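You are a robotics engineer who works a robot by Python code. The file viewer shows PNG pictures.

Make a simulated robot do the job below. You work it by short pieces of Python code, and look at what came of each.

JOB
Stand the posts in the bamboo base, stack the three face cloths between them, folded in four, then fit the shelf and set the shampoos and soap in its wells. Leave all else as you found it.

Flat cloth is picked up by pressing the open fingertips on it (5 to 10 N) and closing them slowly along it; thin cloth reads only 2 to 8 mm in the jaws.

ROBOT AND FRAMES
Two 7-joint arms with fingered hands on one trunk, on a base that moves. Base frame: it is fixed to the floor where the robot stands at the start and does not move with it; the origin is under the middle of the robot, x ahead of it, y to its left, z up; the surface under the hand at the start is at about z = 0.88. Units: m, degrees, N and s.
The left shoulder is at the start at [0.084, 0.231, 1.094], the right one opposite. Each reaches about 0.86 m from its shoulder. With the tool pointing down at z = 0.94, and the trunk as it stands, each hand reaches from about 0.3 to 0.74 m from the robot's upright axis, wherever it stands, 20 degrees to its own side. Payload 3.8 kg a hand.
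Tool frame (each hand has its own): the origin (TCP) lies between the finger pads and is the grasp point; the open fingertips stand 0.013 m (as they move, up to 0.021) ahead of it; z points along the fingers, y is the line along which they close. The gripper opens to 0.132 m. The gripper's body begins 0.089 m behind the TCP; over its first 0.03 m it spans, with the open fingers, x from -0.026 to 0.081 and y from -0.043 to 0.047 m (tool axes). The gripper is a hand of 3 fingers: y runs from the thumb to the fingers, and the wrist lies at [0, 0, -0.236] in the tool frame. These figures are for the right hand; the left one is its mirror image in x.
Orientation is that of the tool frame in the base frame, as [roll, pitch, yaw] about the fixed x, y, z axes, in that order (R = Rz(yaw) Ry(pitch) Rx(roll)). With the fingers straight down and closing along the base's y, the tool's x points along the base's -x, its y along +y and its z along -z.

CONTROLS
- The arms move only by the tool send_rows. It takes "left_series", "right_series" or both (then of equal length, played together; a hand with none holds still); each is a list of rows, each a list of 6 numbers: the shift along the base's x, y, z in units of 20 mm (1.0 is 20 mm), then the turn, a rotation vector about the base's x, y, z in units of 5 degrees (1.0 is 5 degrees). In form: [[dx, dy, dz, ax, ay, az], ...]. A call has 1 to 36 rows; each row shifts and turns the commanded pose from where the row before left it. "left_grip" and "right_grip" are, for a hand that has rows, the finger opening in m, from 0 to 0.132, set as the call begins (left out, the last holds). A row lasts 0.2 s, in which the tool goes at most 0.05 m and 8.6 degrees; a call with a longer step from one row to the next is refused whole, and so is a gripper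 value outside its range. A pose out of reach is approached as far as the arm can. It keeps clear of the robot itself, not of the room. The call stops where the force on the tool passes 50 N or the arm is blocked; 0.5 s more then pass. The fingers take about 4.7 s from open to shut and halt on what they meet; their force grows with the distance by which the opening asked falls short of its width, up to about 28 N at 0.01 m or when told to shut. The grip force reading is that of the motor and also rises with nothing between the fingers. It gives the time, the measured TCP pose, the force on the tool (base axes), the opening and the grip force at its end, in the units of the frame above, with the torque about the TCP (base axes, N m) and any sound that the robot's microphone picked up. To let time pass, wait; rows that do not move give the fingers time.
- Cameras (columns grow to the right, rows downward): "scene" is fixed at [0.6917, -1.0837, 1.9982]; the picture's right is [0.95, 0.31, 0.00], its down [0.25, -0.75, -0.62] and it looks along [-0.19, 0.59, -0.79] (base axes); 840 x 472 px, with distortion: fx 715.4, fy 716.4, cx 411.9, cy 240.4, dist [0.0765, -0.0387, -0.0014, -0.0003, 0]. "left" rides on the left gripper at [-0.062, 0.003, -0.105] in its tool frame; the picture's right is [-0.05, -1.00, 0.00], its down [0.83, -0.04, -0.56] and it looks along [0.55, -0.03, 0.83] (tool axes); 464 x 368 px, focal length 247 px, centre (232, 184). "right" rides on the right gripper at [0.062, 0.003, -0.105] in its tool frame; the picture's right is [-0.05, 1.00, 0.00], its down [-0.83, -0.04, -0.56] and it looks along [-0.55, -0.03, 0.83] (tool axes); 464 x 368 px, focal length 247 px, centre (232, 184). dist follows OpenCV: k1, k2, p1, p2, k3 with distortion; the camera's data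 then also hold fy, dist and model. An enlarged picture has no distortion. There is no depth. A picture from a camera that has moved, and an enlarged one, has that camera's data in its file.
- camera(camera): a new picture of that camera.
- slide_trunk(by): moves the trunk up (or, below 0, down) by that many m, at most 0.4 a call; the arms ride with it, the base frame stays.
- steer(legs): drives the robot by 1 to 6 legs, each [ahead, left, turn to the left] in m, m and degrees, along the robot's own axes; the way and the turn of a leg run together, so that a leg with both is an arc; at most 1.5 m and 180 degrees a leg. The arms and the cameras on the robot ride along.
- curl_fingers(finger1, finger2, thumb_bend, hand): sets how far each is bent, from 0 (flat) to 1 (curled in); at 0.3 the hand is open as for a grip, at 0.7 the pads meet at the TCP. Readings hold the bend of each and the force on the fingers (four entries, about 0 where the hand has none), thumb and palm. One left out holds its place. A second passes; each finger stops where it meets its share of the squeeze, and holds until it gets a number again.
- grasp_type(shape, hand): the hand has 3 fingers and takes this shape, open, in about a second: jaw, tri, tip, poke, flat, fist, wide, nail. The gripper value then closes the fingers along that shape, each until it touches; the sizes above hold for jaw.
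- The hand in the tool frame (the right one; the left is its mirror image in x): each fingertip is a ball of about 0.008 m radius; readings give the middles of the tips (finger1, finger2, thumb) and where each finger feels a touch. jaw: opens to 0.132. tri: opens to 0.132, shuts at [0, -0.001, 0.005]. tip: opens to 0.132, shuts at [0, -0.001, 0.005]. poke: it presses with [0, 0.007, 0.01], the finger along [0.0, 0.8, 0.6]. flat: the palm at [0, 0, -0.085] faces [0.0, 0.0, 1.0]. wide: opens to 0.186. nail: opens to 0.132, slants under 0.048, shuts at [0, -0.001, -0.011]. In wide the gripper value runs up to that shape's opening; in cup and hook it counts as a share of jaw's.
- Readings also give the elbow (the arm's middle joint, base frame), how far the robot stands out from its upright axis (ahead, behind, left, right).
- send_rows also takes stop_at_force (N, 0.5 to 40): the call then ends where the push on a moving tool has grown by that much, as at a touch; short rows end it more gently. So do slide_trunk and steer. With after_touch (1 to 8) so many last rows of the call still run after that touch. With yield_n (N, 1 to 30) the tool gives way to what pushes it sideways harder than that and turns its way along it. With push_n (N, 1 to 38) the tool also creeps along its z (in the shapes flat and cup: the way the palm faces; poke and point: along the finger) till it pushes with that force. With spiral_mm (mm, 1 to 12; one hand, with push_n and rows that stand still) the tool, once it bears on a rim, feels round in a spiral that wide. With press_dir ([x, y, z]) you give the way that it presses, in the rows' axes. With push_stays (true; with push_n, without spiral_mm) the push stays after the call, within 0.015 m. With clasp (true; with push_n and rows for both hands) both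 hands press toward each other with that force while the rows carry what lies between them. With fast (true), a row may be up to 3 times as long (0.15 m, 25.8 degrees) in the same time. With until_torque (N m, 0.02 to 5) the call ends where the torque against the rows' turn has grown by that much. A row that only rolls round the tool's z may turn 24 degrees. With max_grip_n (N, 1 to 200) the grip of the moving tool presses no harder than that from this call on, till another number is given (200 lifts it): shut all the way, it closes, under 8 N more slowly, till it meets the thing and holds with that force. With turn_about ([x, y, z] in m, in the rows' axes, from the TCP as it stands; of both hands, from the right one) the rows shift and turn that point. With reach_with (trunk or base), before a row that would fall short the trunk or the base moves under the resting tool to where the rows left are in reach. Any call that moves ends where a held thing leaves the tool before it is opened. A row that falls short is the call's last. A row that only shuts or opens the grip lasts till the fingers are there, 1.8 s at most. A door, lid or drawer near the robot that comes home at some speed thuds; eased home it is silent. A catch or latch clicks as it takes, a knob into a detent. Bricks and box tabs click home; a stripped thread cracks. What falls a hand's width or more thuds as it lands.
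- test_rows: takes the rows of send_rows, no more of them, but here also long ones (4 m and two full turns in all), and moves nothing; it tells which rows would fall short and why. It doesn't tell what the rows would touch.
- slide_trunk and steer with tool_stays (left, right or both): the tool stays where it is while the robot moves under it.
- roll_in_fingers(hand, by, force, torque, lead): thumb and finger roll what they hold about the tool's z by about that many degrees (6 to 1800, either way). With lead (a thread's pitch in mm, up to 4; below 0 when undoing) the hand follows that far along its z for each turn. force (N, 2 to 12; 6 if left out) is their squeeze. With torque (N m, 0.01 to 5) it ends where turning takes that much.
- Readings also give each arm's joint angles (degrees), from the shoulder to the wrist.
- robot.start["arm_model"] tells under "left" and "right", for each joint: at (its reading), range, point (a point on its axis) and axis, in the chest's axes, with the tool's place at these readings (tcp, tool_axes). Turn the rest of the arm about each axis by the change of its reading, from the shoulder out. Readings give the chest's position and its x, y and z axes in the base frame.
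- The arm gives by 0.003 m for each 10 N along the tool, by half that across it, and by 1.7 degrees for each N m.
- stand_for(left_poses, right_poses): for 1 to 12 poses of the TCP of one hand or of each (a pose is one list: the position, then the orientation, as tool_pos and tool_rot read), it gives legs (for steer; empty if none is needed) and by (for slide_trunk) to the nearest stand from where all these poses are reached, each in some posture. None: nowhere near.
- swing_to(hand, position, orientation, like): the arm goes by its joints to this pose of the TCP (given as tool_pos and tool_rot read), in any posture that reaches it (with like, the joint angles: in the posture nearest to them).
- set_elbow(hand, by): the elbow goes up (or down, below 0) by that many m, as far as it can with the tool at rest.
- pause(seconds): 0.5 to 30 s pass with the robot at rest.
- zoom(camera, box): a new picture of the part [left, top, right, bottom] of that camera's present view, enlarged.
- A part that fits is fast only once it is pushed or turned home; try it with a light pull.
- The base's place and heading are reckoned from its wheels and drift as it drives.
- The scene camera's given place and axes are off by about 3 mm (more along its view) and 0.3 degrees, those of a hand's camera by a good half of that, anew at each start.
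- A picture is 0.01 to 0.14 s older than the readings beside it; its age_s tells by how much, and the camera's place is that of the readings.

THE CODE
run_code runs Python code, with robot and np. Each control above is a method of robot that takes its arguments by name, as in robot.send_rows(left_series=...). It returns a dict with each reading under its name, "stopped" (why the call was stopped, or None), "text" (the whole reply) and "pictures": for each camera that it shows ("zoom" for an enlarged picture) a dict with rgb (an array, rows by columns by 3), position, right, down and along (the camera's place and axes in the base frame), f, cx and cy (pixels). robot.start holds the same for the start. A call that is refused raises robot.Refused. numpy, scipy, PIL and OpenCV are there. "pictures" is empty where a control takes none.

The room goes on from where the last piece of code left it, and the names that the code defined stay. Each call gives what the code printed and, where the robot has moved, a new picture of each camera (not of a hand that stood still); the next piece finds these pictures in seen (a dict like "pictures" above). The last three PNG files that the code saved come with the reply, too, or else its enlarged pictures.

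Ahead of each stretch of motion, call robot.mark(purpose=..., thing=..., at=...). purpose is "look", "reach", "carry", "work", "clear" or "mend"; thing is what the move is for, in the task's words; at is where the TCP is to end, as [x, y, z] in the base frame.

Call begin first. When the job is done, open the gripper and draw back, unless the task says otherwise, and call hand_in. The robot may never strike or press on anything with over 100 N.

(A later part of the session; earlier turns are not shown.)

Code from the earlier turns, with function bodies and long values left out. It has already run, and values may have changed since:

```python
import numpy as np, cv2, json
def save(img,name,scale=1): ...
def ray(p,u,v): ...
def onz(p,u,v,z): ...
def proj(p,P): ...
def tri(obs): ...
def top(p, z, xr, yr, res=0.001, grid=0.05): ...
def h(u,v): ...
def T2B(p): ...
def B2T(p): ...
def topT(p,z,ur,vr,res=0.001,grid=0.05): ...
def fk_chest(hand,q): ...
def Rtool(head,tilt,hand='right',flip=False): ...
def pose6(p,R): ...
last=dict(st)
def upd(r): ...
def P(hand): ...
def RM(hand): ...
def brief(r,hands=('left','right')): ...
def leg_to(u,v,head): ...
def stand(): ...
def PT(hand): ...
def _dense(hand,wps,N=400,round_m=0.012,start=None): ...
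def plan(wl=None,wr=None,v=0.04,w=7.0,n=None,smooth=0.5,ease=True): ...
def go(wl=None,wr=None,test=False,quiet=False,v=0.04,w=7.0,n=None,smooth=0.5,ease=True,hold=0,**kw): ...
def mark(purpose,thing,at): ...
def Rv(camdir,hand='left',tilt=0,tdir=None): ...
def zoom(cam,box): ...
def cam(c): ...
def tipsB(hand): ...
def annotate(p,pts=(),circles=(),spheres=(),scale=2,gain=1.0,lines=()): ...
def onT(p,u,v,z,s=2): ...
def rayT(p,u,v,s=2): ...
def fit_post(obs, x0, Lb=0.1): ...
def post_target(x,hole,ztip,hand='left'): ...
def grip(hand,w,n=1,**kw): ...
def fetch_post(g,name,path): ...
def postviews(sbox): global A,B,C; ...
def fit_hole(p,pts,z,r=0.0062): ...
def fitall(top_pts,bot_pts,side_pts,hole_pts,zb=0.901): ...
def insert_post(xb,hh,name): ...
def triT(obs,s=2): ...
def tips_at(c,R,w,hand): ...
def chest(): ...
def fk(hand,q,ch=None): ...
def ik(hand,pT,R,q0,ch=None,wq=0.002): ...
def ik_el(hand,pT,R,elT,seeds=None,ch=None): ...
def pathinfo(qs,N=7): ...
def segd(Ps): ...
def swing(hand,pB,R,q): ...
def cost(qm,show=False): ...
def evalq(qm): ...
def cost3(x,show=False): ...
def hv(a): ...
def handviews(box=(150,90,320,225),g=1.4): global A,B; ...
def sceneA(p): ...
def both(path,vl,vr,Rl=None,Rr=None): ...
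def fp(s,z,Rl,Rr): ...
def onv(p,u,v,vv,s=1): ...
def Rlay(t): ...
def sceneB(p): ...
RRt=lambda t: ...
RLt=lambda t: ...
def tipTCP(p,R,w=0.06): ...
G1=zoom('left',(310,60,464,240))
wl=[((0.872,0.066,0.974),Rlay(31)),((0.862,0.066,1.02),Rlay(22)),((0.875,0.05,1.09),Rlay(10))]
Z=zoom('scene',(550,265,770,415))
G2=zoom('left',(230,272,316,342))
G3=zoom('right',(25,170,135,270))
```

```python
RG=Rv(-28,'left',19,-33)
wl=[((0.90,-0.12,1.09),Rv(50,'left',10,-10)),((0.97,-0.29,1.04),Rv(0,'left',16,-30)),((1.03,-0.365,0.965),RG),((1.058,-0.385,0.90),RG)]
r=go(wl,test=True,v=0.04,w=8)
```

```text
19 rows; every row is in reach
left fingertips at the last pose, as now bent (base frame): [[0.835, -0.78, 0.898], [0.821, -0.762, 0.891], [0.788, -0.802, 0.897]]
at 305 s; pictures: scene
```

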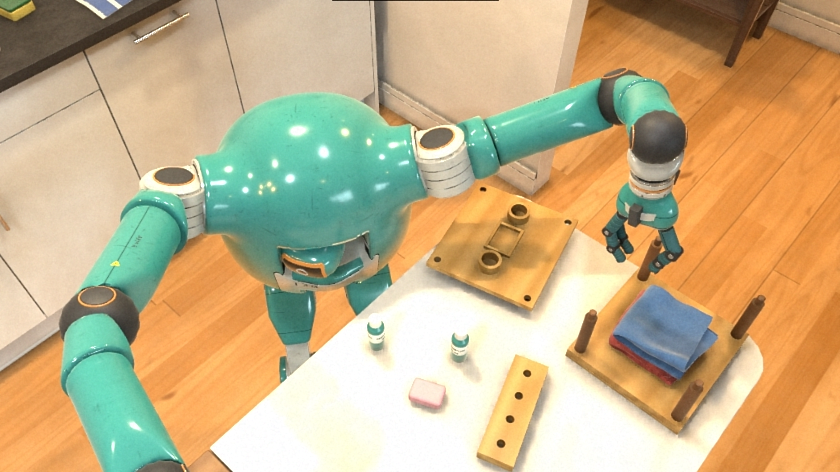

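```python
mark('reach','grey face cloth',(1.058,-0.385,0.90))
r=go(wl[:3],v=0.04,w=8)
G4=zoom('left',(110,20,380,234));save(annotate(G4,gain=2.2),'a.png')
```

```text
t 309.3 stopped: None
  left T [ 1.0297 -0.364   0.9643] z [ 0.271 -0.179 -0.946] y [ 0.477  0.879 -0.03 ] F [0.1 0.4 0.2] M [-0.04  0.   -0.02] w 0.0342 g 0.1 q [119.2, 53.3, -74.7, 57.1, -93.3, 82.2, -53.3]
at 309 s; pictures: scene, left, a.png
```

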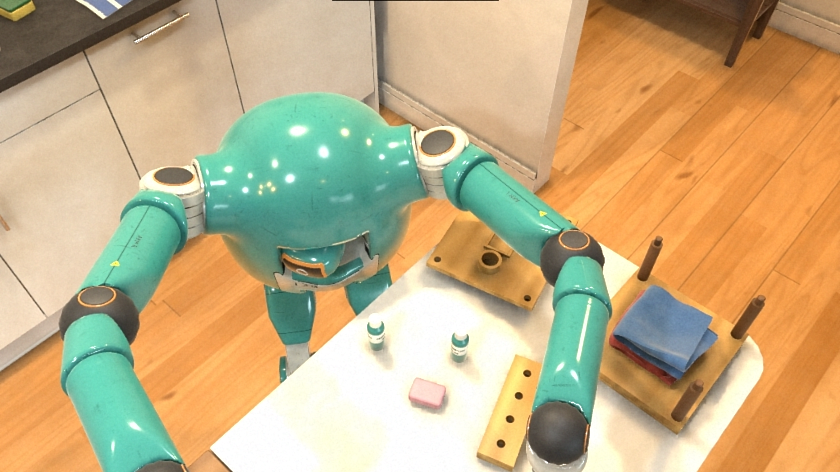

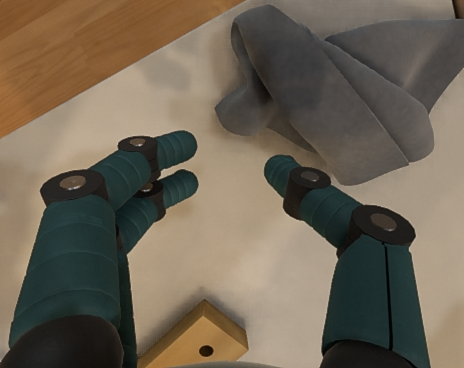

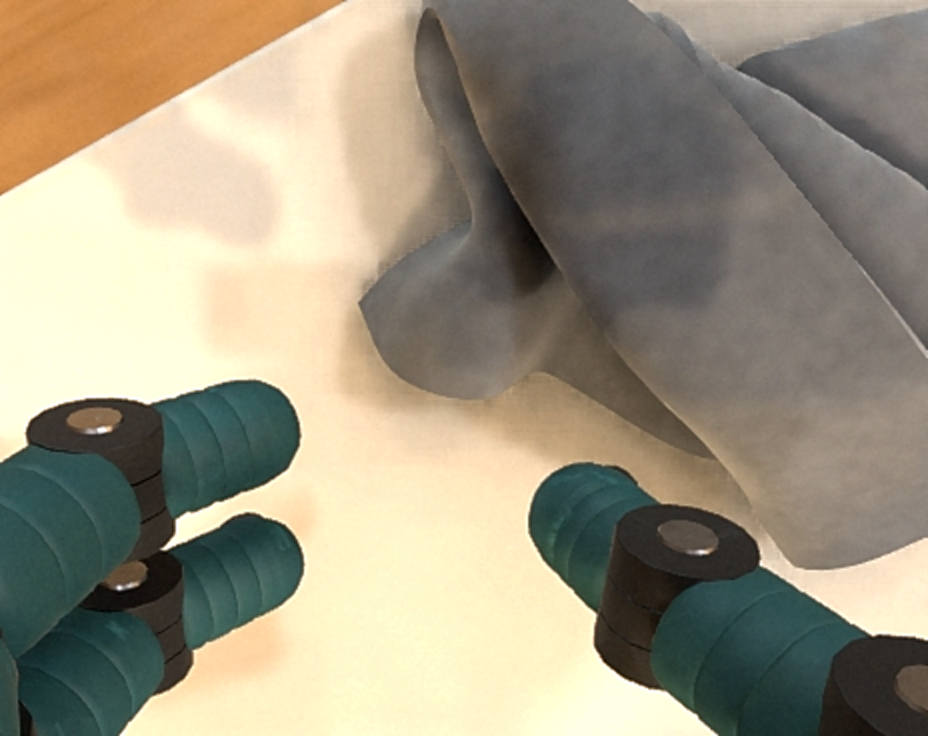

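```python
print('B',triT([(G1,707,45),(G2,612,87),(G4,360,303)]))
print('notch',triT([(G1,750,157),(G2,622,205),(G4,472,225)]))
print('loop',triT([(G1,912,160),(G2,803,262),(G4,430,8)]))
def epi(p,u,v,zs=np.arange(0.875,0.94,0.005)): return [T2B(onT(p,u,v,z)) for z in zs]
pts=[(420,250),(380,360),(430,392),(490,398),(540,372),(620,415),(715,458),(450,320),(530,300)]
def drawepi(q,gain):
    im=annotate(q,gain=gain)
    cols=[(255,0,0),(0,200,0),(0,0,255),(255,0,255),(0,200,200),(255,128,0),(120,0,200),(0,0,0),(255,255,255)]
    for (u,v),c in zip(pts,cols):
        for i,X in enumerate(epi(G4,u,v,np.arange(0.88,0.925,0.005))):
            w=(proj(q,X)+0.5)*2-0.5;cv2.circle(im,(int(w[0]),int(w[1])),4 if i%4==0 else 2,c,-1)
    return im
save(np.hstack([drawepi(G1,2.2),drawepi(G2,2.2)]),'a.png')
```

```text
B (array([ 1.0641, -0.3716,  0.8795]), [2.7, 1.6, 1.9])
notch (array([ 1.0688, -0.4005,  0.8907]), [4.3, 2.6, 2.8])
loop (array([ 1.1057, -0.4083,  0.9024]), [4.3, 2.8, 3.1])
at 309 s; pictures: a.png
```

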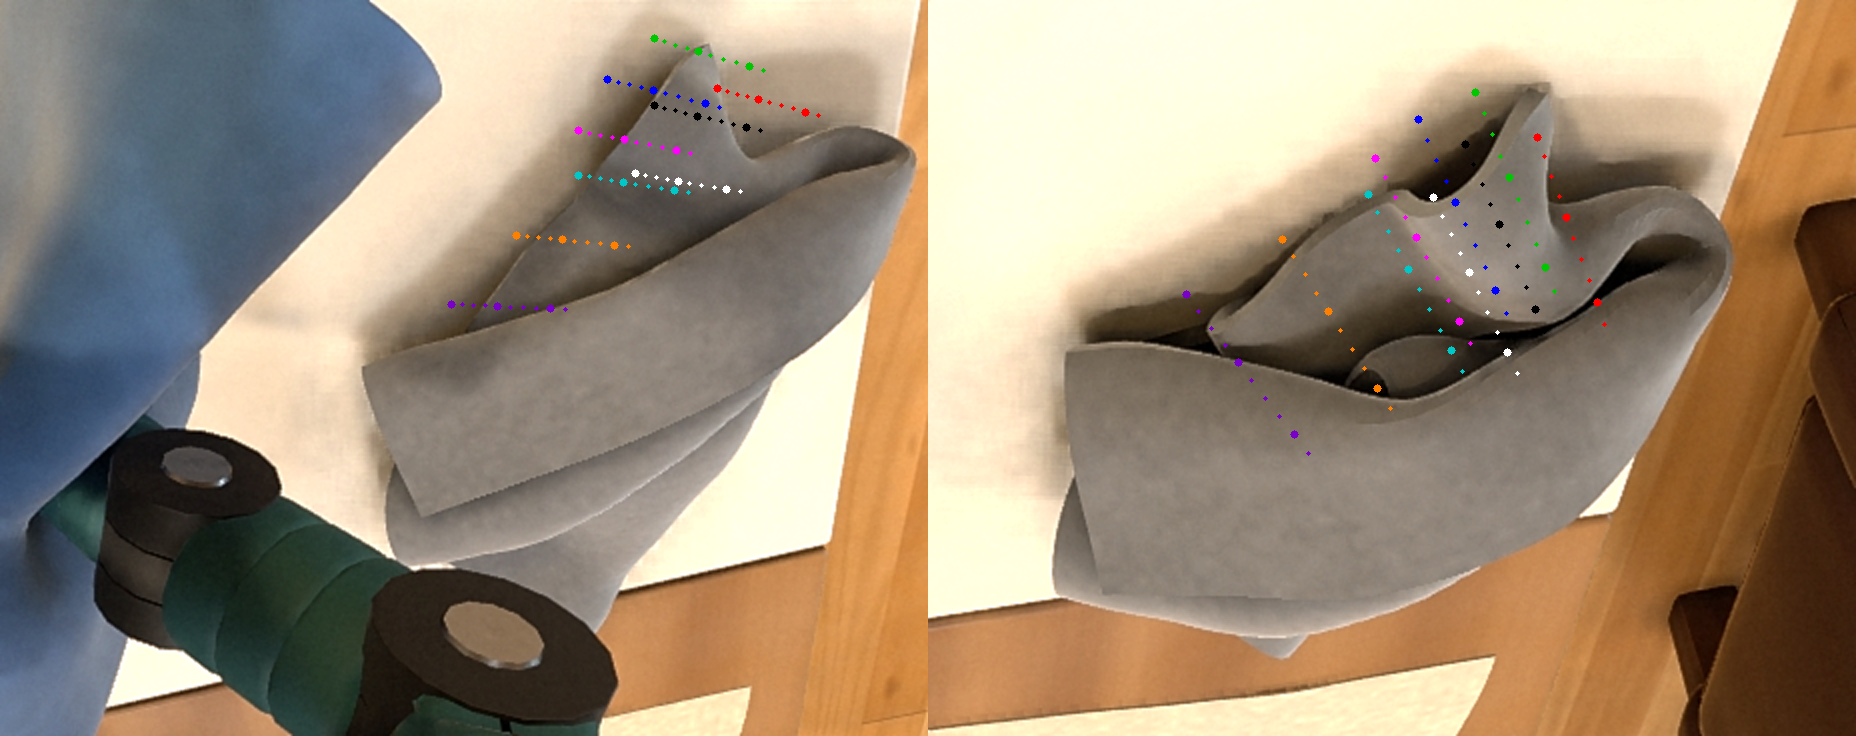

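```python
print(B2T(G4['position']))
for q in [(510,195),(560,270),(610,340),(700,440)]: print(q,onT(G4,*q,0.91))
print('tip',onT(G4,360,303,0.881),'hump',onT(G4,470,398,0.90),'notch',onT(G4,472,225,0.888))
def tips_at(p,R,w,hand='left'):
    s=-1 if hand=='left' else 1
    loc=np.array([[0.012*s,w/2+0.008,0.005],[-0.012*s,w/2+0.008,0.005],[0,-w/2-0.009,0.004]])
    return T2B(p)+loc@R.T
RG2=Rv(-18,'left',19,-30)
pG=(1.064,-0.374,0.897)
tp=tips_at(pG,RG2,0.034);print([B2T(x) for x in tp])
save(annotate(G4,gain=2.2,spheres=[(x,0.008) for x in tp],pts=[T2B(pG)]),'a.png')
```

```text
[ 1.0545 -0.3707  1.0835]
(510, 195) [ 1.0672 -0.4045  0.91  ]
(560, 270) [ 1.0507 -0.4079  0.91  ]
(610, 340) [ 1.0342 -0.4117  0.91  ]
(700, 440) [ 1.0076 -0.4211  0.91  ]
tip [ 1.0632 -0.3699  0.881 ] hump [ 1.035  -0.3824  0.9   ] notch [ 1.0669 -0.3989  0.888 ]
[array([ 1.0842, -0.3546,  0.8944]), array([ 1.0625, -0.3478,  0.8868]), array([ 1.0568, -0.3992,  0.895 ])]
at 309 s; pictures: a.png
```

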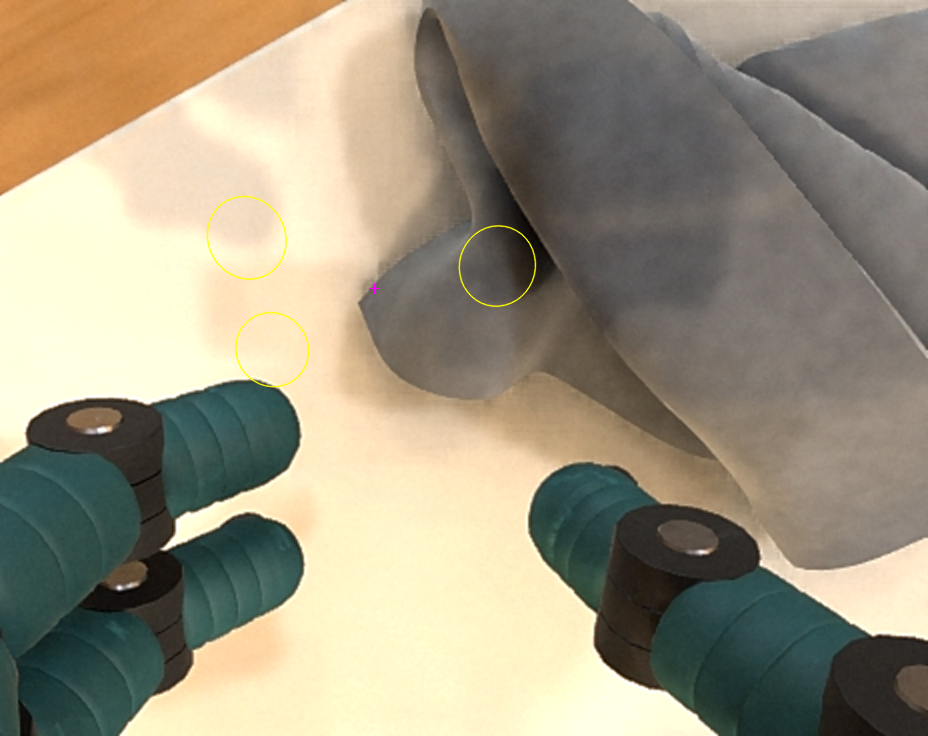

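```python
RG2=Rv(-22,'left',19,-20)
pG=(1.0585,-0.3725,0.903)
tp=tips_at(pG,RG2,0.034);print([B2T(x) for x in tp])
wl=[((1.054,-0.364,0.93),RG2),(pG,RG2)]
go(wl,test=True,v=0.02,w=5)
r=go(wl,v=0.02,w=5)
G5=zoom('left',(130,60,350,235));save(annotate(G5,gain=2.4),'a.png')
```

```text
[array([ 1.0799, -0.3541,  0.9025]), array([ 1.0588, -0.3456,  0.8947]), array([ 1.05  , -0.3971,  0.8989])]
6 rows; every row is in reach
left fingertips at the last pose, as now bent (base frame): [[0.84, -0.766, 0.903], [0.824, -0.75, 0.895], [0.795, -0.793, 0.9]]
t 310.8 stopped: None
  left T [ 1.0583 -0.3731  0.9038] z [ 0.306 -0.116 -0.945] y [0.372 0.928 0.007] F [-0.2  0.2  0.3] M [-0.01 -0.05 -0.01] w 0.0342 g 0.0 q [115.7, 45.6, -77.3, 45.2, -96.9, 77.6, -51.7]
at 311 s; pictures: scene, left, a.png
```

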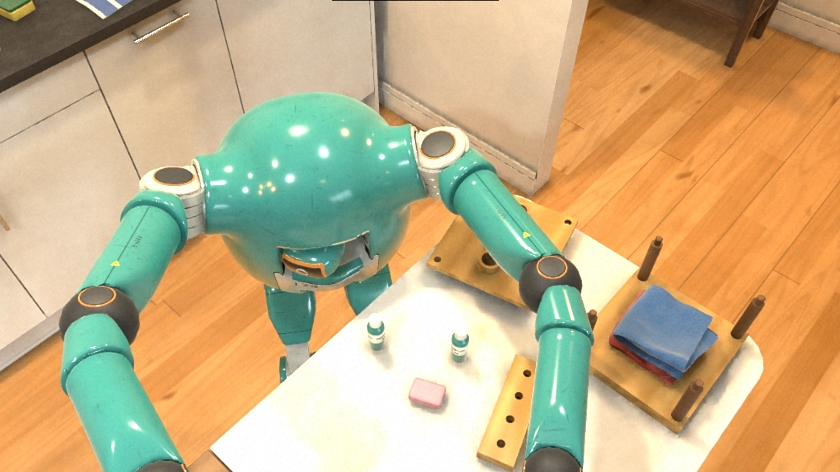

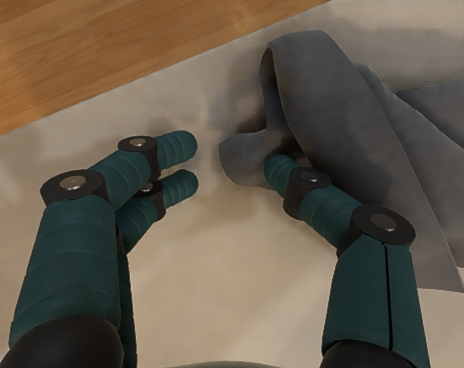

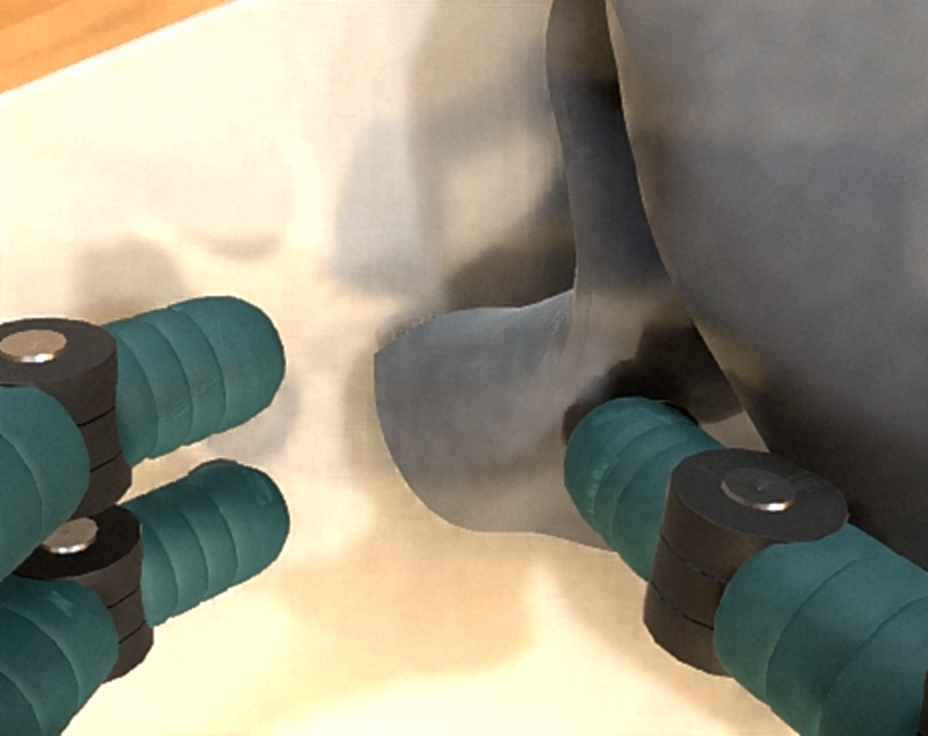

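```python
r=upd(robot.send_rows(left_series=[[0]*6]*4,push_n=4));brief(r,['left'])
r=upd(robot.send_rows(left_series=[[0]*6]*8,left_grip=0.0,push_n=4,max_grip_n=200));brief(r,['left']);print(r['left_finger forces'],r['left_fingertips'])
G5=zoom('left',(130,60,350,235));save(annotate(G5,gain=2.4),'a.png')
```

```text
t 312.0 stopped: None
  left T [ 1.0603 -0.3736  0.8973] z [ 0.306 -0.117 -0.945] y [0.374 0.927 0.007] F [-0.2  0.5  0.3] M [-0.05 -0.06 -0.01] w 0.0342 g 0.1 q [115.2, 45.1, -77.4, 44.3, -97.0, 76.9, -52.2]
t 315.6 stopped: None
  left T [ 1.062  -0.3748  0.8939] z [ 0.305 -0.118 -0.945] y [0.375 0.927 0.005] F [-0.7  0.3  3.1] M [-0.08 -0.05 -0.03] w 0.0 g 27.9 q [114.9, 44.4, -77.4, 42.9, -97.0, 76.5, -52.9]
[0.0, 0.0, 0.1, 0.0, 0.0, 0.0] [[-0.0121, -0.0003, 0.004], [0.012, -0.0051, 0.0015], [-0.0006, 0.0019, 0.0015]]
at 316 s; pictures: scene, left, a.png
```

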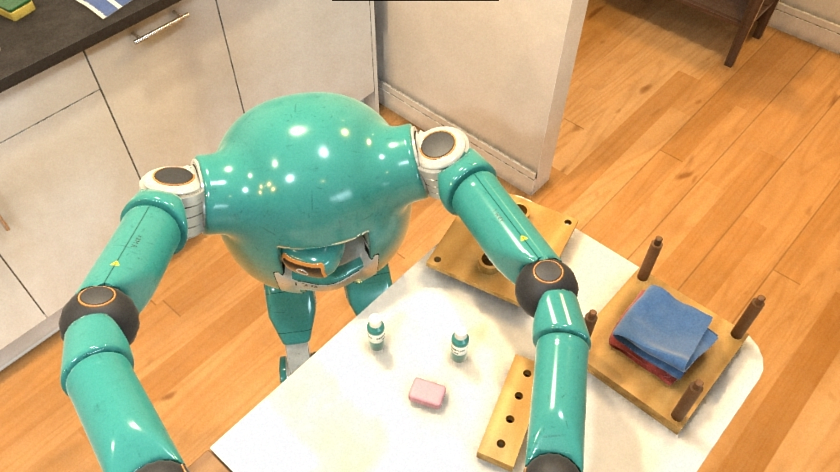

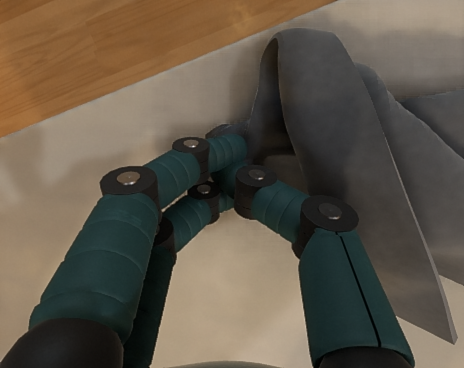

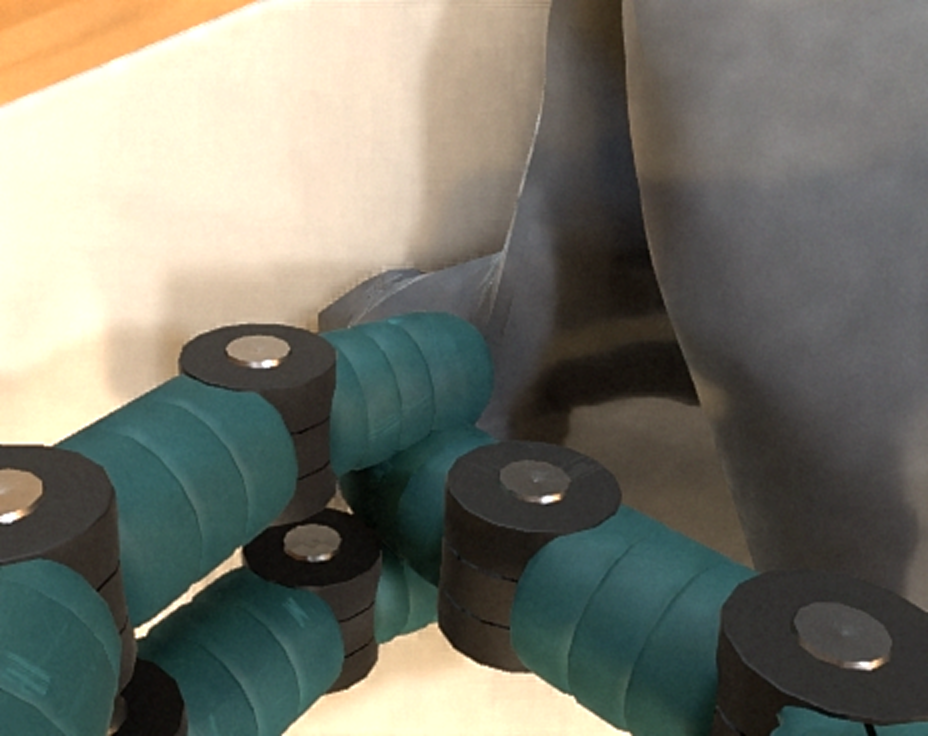

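```python
r=go([((1.056,-0.372,0.915),RG2)],v=0.012)
G5=zoom('left',(130,40,350,215));save(annotate(G5,gain=2.4),'a.png')
```

```text
t 316.9 stopped: None
  left T [ 1.0566 -0.3717  0.9135] z [ 0.307 -0.105 -0.946] y [0.372 0.928 0.018] F [-0.2  0.4 -0.1] M [-0.05 -0.07 -0.03] w 0.0 g 25.7 q [116.7, 45.6, -77.4, 45.0, -96.9, 79.0, -51.9]
at 317 s; pictures: scene, left, a.png
```

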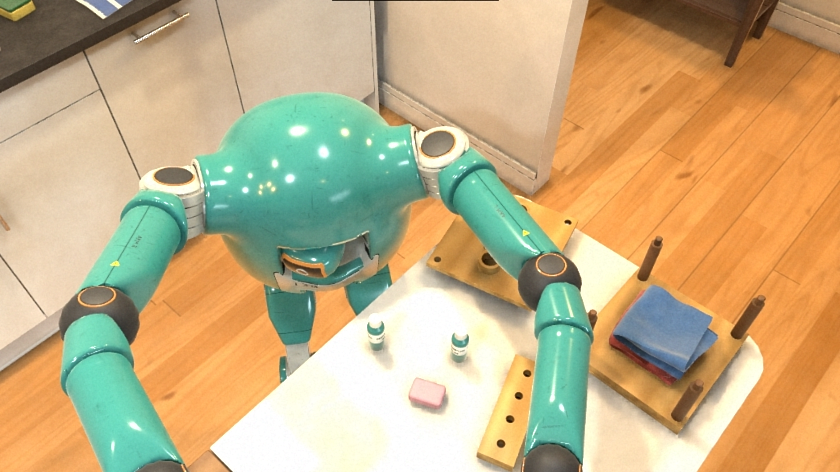

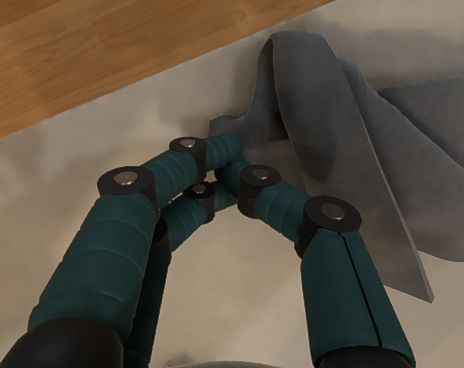

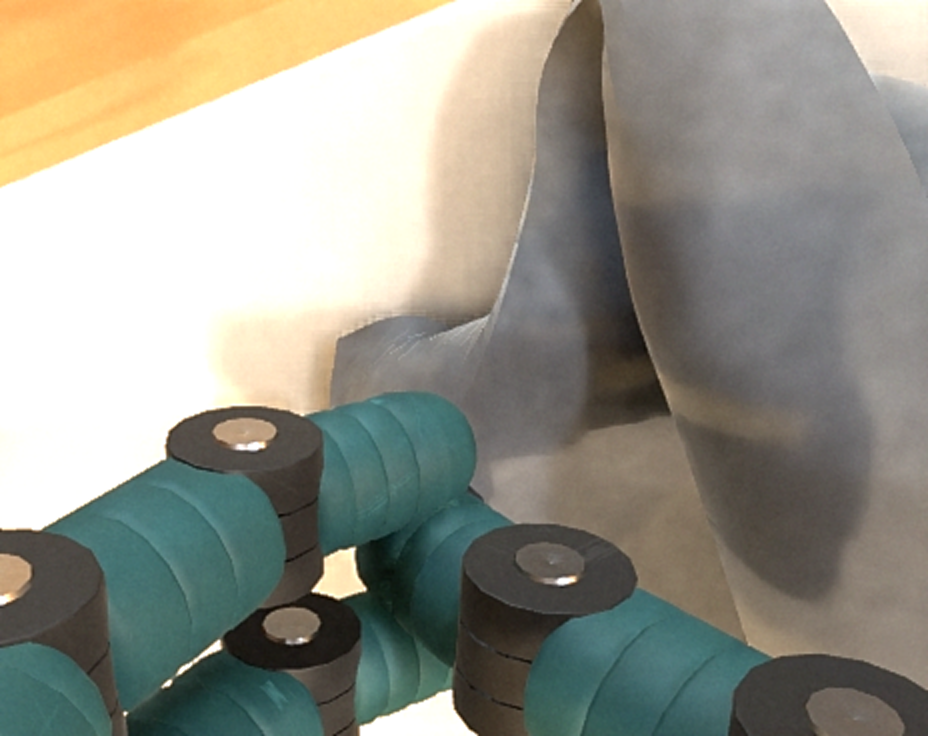

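```python
Lc=seen['left']
G6=zoom('left',(240,20,464,320));G7=zoom('right',(25,160,155,270))
save(np.hstack([annotate(G6,gain=2.0),annotate(G7,gain=2.6)]),'a.png')
```

```text
at 318 s; pictures: a.png
```

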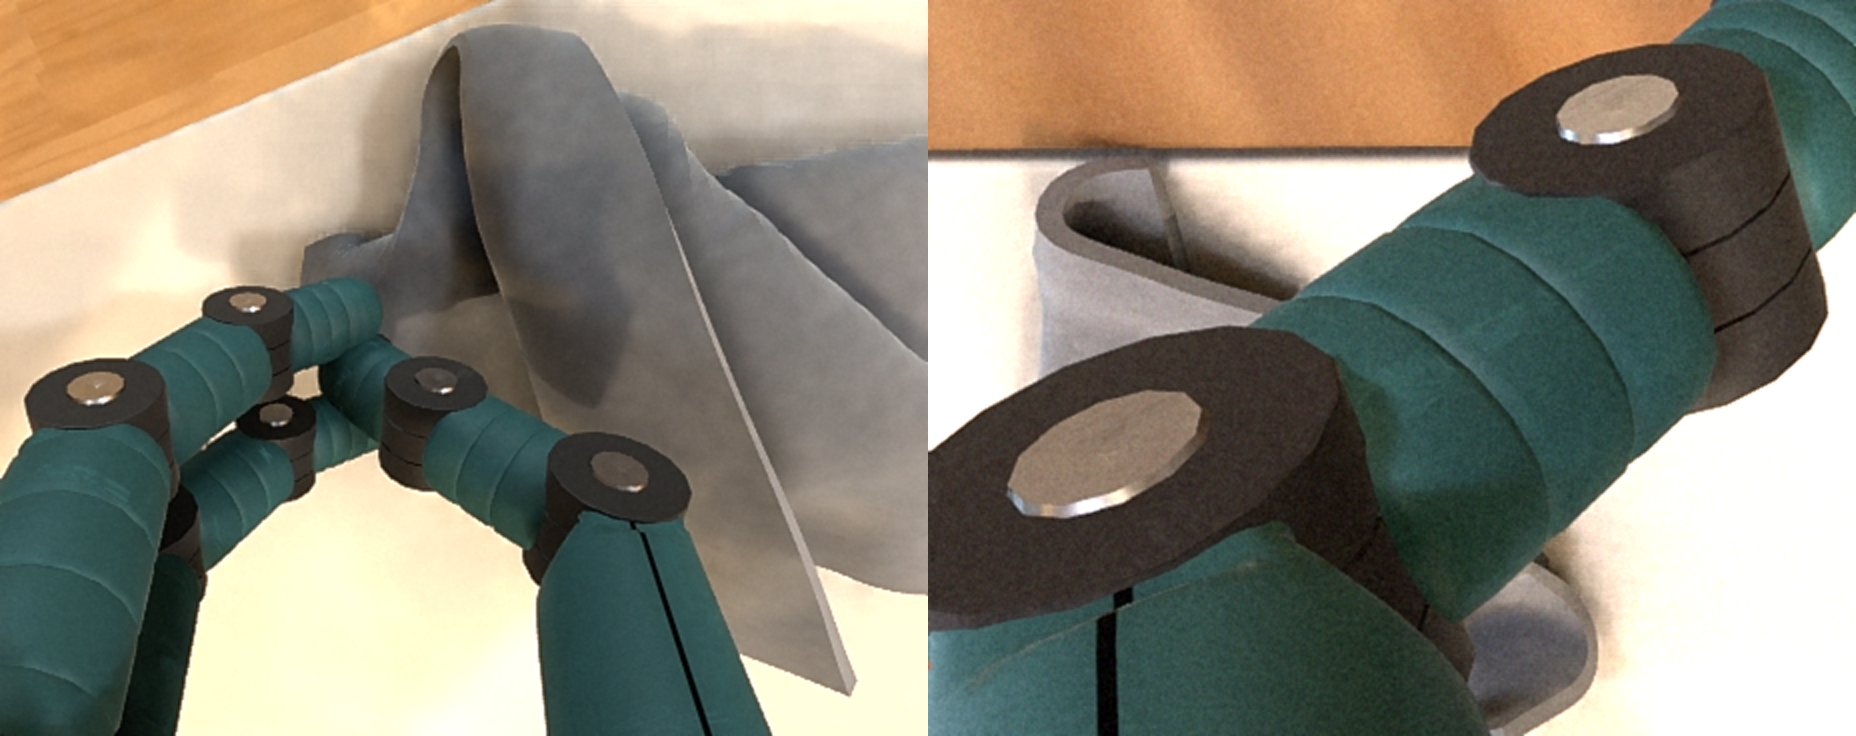

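```python
RG3=Rv(12,'left',27,-18)
wl=[((1.045,-0.372,0.965),RG2),((0.985,-0.425,0.99),RG3)]
go(wl,test=True,v=0.025,w=6)
mark('mend','grey face cloth',(0.985,-0.455,0.925))
r=go(wl,v=0.025,w=6,left_grip=0.04)
G8=zoom('left',(130,10,400,224));save(annotate(G8,gain=2.2),'a.png')
print(robot.start['arm_model']['left'].keys() if isinstance(robot.start['arm_model']['left'],dict) else '')
```

```text
10 rows; every row is in reach
left fingertips at the last pose, as now bent (base frame): [[0.737, -0.791, 0.99], [0.713, -0.793, 0.984], [0.724, -0.792, 0.989]]
t 320.2 stopped: None
  left T [ 0.9844 -0.4251  0.9899] z [ 0.433 -0.143 -0.89 ] y [-0.16   0.96  -0.232] F [-0.2  0.5  0.2] M [-0.06 -0.04 -0.04] w 0.0406 g 0.0 q [123.8, 46.7, -77.0, 64.2, -103.4, 84.2, 1.5]
dict_keys(['at', 'range', 'point', 'axis', 'slides', 'tcp', 'tool_axes'])
at 320 s; pictures: scene, left, a.png
```

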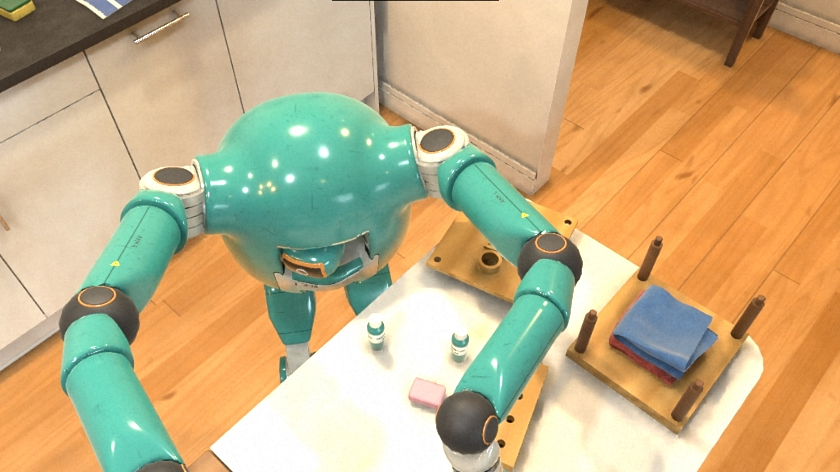

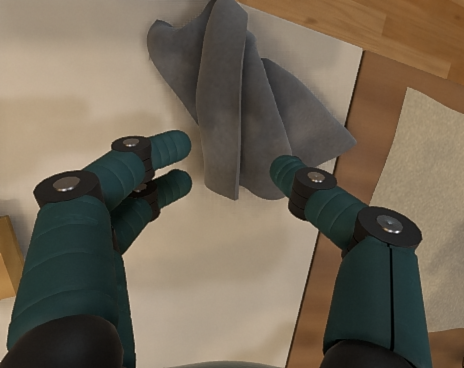

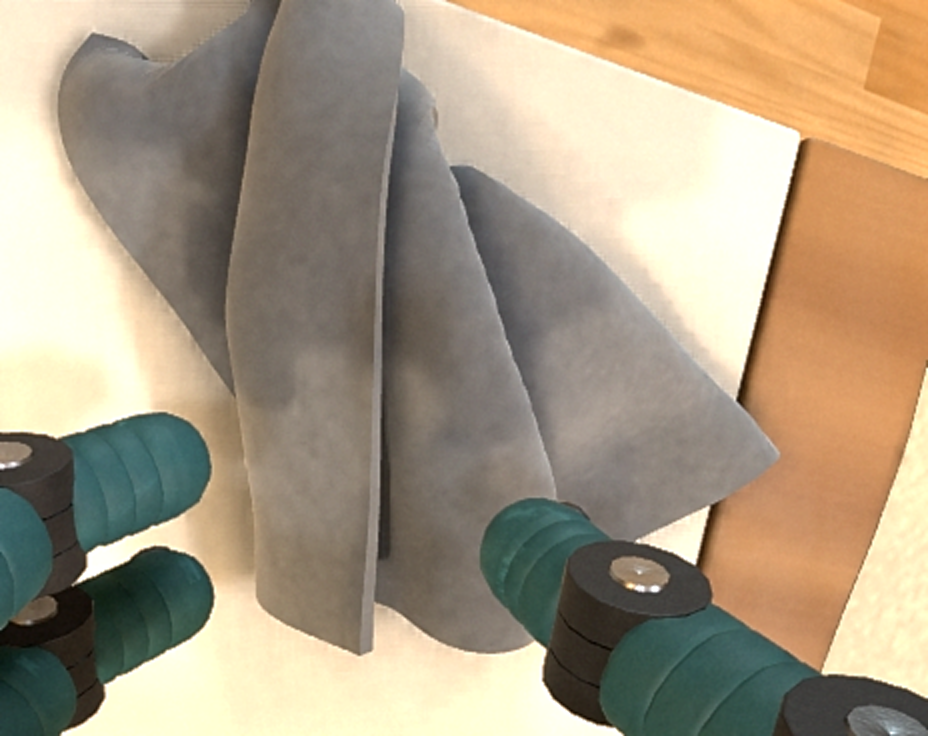

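```python
print('A',triT([(G6,853,690),(G8,366,654)]))
G7=zoom('right',(25,160,155,300));save(annotate(G7,gain=2.6),'b.png')
# edge points: intersect the rays of G8 with the edge line seen in G6
def edge_tri(p,uv,q,line):
    best=None
    line=np.array(line,float)
    for i in range(len(line)-1):
        for t in np.linspace(0,1,40):
            w=line[i]*(1-t)+line[i+1]*t
            X,e=triT([(p,*uv),(q,*w)])
            if best is None or max(e)<best[1]: best=(X,max(e))
    return best
L6=[(853,690),(800,540),(740,395),(668,215),(640,140)]
for uv in [(372,560),(376,450),(380,300),(392,150)]: print(uv,edge_tri(G8,uv,G6,L6))
print('near edge',edge_tri(G8,(310,628),G6,[(853,690),(740,655),(600,610)]))
print('fold',onT(G8,258,600,0.89),'ridge2',onT(G8,480,650,0.905),onT(G8,550,480,0.91))
print(robot.start['arm_model']['left']['range'])
```

```text
A (array([ 0.9558, -0.4529,  0.9206]), [1.3, 1.3])
(372, 560) (array([ 0.977 , -0.455 ,  0.9073]), 0.0)
(376, 450) (array([ 1.0031, -0.4496,  0.9094]), 0.0)
(380, 300) (array([ 1.0359, -0.4422,  0.9129]), 0.0)
(392, 150) (array([ 1.0697, -0.4393,  0.907 ]), 0.0)
near edge (array([ 0.9589, -0.4416,  0.9135]), 0.1)
fold [ 0.9598 -0.4322  0.89  ] ridge2 [ 0.9587 -0.49    0.905 ] [ 1.0054 -0.4957  0.91  ]
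[[-66.0, 170.0], [-23.0, 147.0], [-147.0, 147.0], [2.0, 144.0], [-164.0, 164.0], [-115.0, 115.0], [-172.0, 172.0]]
at 320 s; pictures: b.png
```

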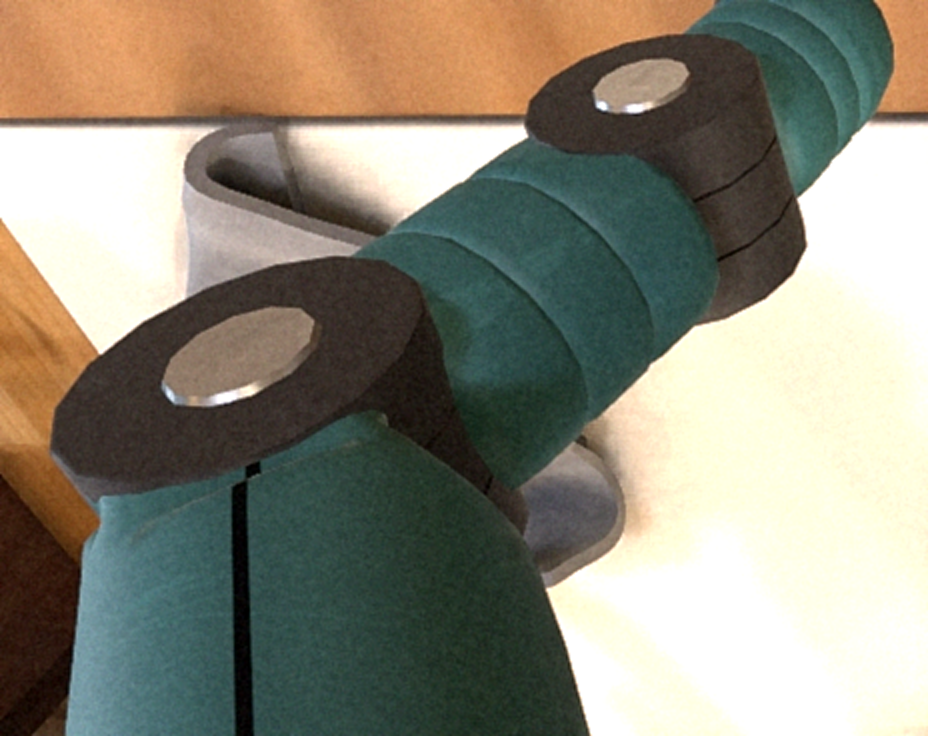

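```python
print(triT([(G8,366,654),(G7,548,583)]),triT([(G6,853,690),(G8,366,654),(G7,548,583)]))
print('fold',triT([(G8,258,600),(G7,620,520)]))
im=annotate(G7,gain=2.6,pts=[T2B(onT(G8,366,654,z)) for z in (0.90,0.91,0.92,0.93,0.94)]+[T2B(onT(G8,258,600,z)) for z in (0.88,0.89,0.90,0.91)])
save(im[300:700,400:800],'b.png',2)
```

```text
(array([ 0.9573, -0.4512,  0.9289]), [0.5, 0.5]) (array([ 0.9585, -0.4501,  0.9264]), [2.6, 2.4, 1.6])
fold (array([ 0.9601, -0.4319,  0.8917]), [0.0, 0.0])
at 320 s; pictures: b.png
```

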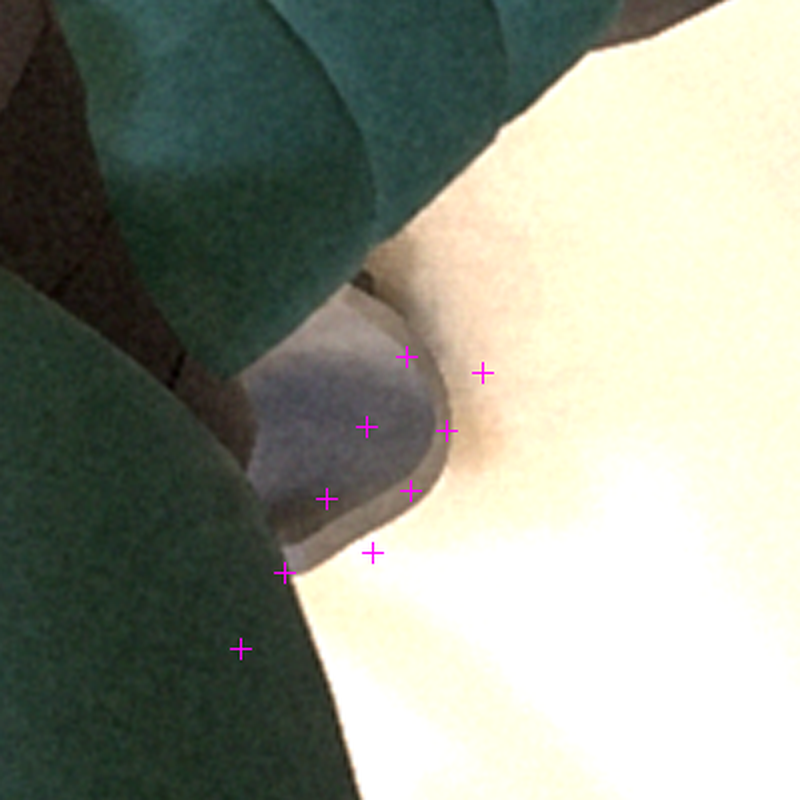

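```python
RG4=Rv(8,'left',32,8)
pG=(0.976,-0.4425,0.916)
wl=[((0.966,-0.444,0.952),RG4),(pG,RG4)]
go(wl,test=True,v=0.02,w=5)
mark('reach','grey face cloth',pG)
r=go(wl,v=0.02,w=5)
G9=zoom('left',(130,70,350,245));save(annotate(G9,gain=2.2),'a.png')
```

```text
8 rows; every row is in reach
left fingertips at the last pose, as now bent (base frame): [[0.73, -0.78, 0.918], [0.711, -0.774, 0.905], [0.703, -0.832, 0.913]]
t 322.2 stopped: None
  left T [ 0.9763 -0.4419  0.9161] z [ 0.524  0.076 -0.848] y [-0.139  0.99   0.003] F [-0.6  0.4  0.6] M [-0.05 -0.06 -0.05] w 0.0406 g 0.1 q [121.8, 33.7, -85.4, 54.5, -110.2, 87.1, 0.1]
at 322 s; pictures: scene, left, a.png
```

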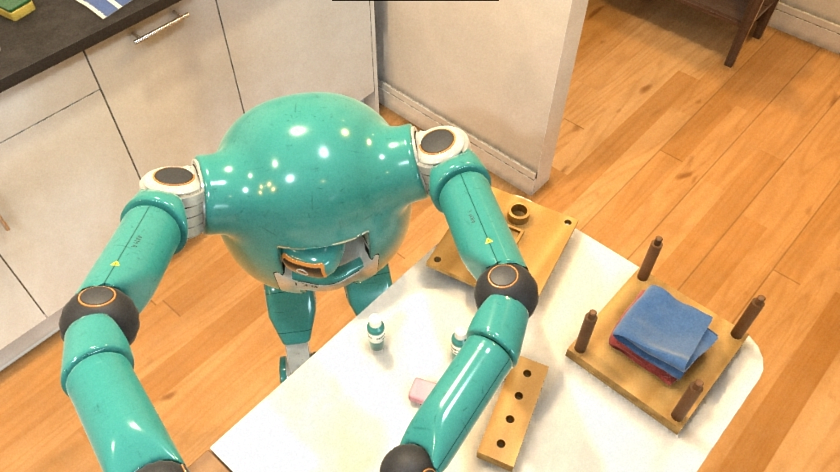

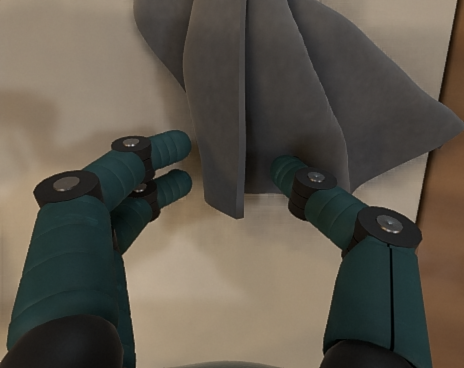

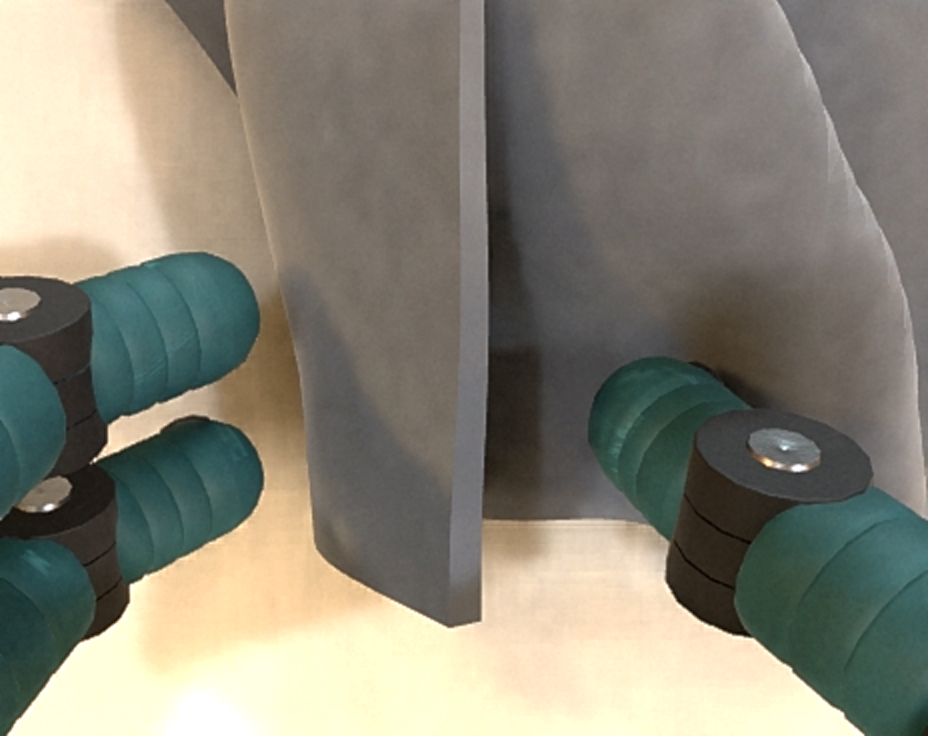

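```python
r=upd(robot.send_rows(left_series=[[0]*6]*2,left_grip=0.0));brief(r,['left']);print(r['left_finger forces'],r['left_fingertips'])
G9=zoom('left',(130,70,350,245));save(annotate(G9,gain=2.2),'a.png')
```

```text
t 324.8 stopped: None
  left T [ 0.9762 -0.4421  0.916 ] z [ 0.523  0.076 -0.849] y [-0.139  0.99   0.003] F [-0.7  0.5  0.5] M [-0.05 -0.08 -0.04] w 0.0 g 28.3 q [121.8, 33.7, -85.4, 54.5, -110.2, 87.1, 0.1]
[0.0, 0.1, 0.0, 0.0, 0.0, 0.0] [[-0.0115, 0.0052, 0.0063], [0.012, 0.0056, 0.0074], [-0.0001, -0.0074, 0.0048]]
at 325 s; pictures: scene, left, a.png
```

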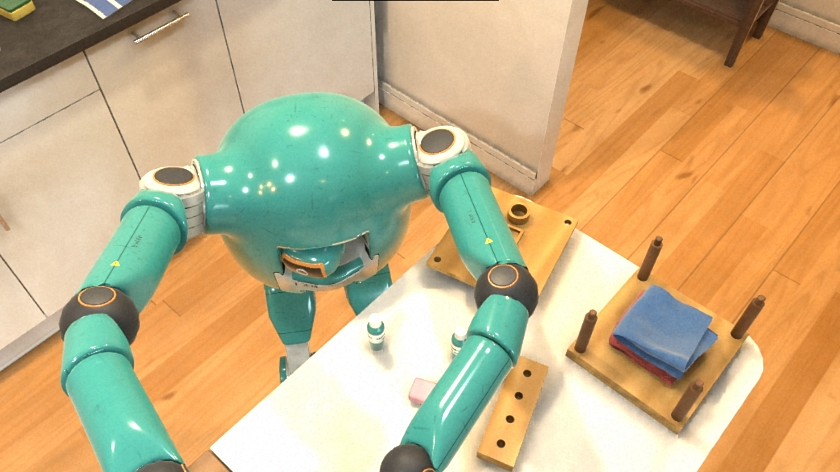

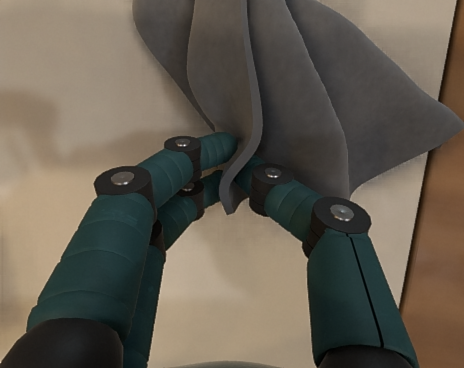

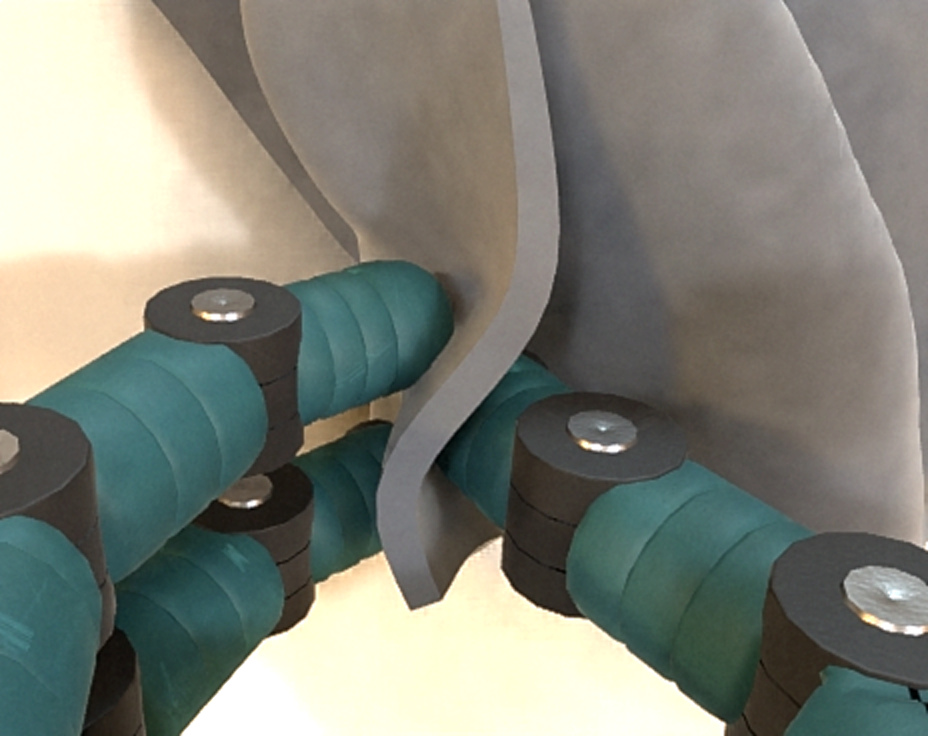

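```python
RH=Rv(90,'left',15,-90)
wl=[((0.972,-0.44,1.0),Rv(15,'left',30,-10)),((0.93,-0.425,1.13),Rv(45,'left',28,-35)),((0.85,-0.40,1.21),Rv(80,'left',20,-65)),((0.79,-0.39,1.215),RH)]
go(wl,test=True,v=0.03,w=7)
mark('carry','grey face cloth',wl[-1][0])
r=go(wl,v=0.03,w=7)
```

```text
18 rows; every row is in reach
left fingertips at the last pose, as now bent (base frame): [[0.561, -0.668, 1.206], [0.551, -0.69, 1.213], [0.568, -0.684, 1.21]]
t 330.1 stopped: None
  left T [ 0.7902 -0.3893  1.2149] z [-0.001 -0.259 -0.966] y [-1.    -0.003  0.002] F [ 0.4 -0.2 -0.5] M [ 0.06  0.04 -0.05] w 0.0 g 28.0 q [145.9, 49.7, -67.6, 62.2, -68.3, 108.3, 88.8]
at 330 s; pictures: scene, left
```

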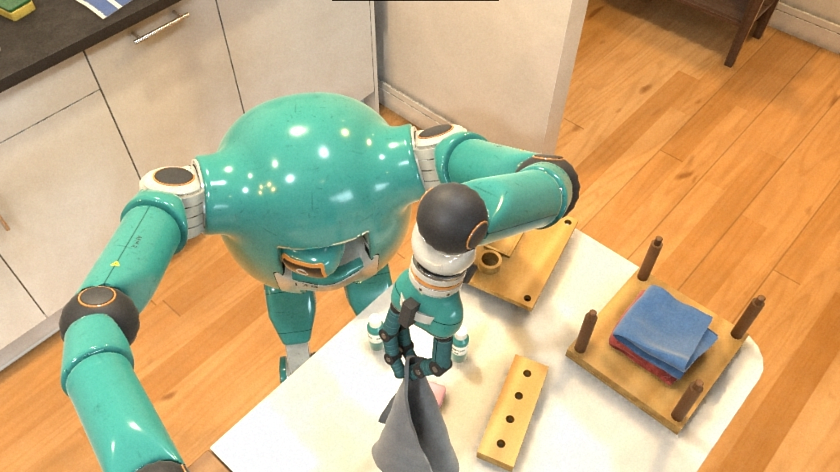

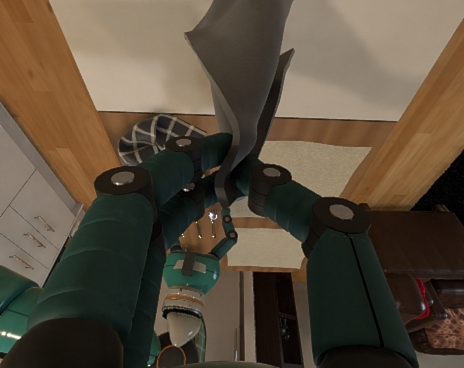

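```python
Rc=cam('right');Lc=seen['left']
H1=zoom('left',(130,0,340,215));H2=zoom('right',(120,170,370,368));H3=zoom('scene',(330,345,500,472))
save(np.hstack([annotate(H1,gain=2.0),annotate(H2,gain=2.4)]),'a.png');save(annotate(H3,gain=1.5,scale=1.5),'z.png');save(annotate(Rc,gain=2),'r.png')
```

```text
at 334 s; pictures: a.png, z.png, r.png
```

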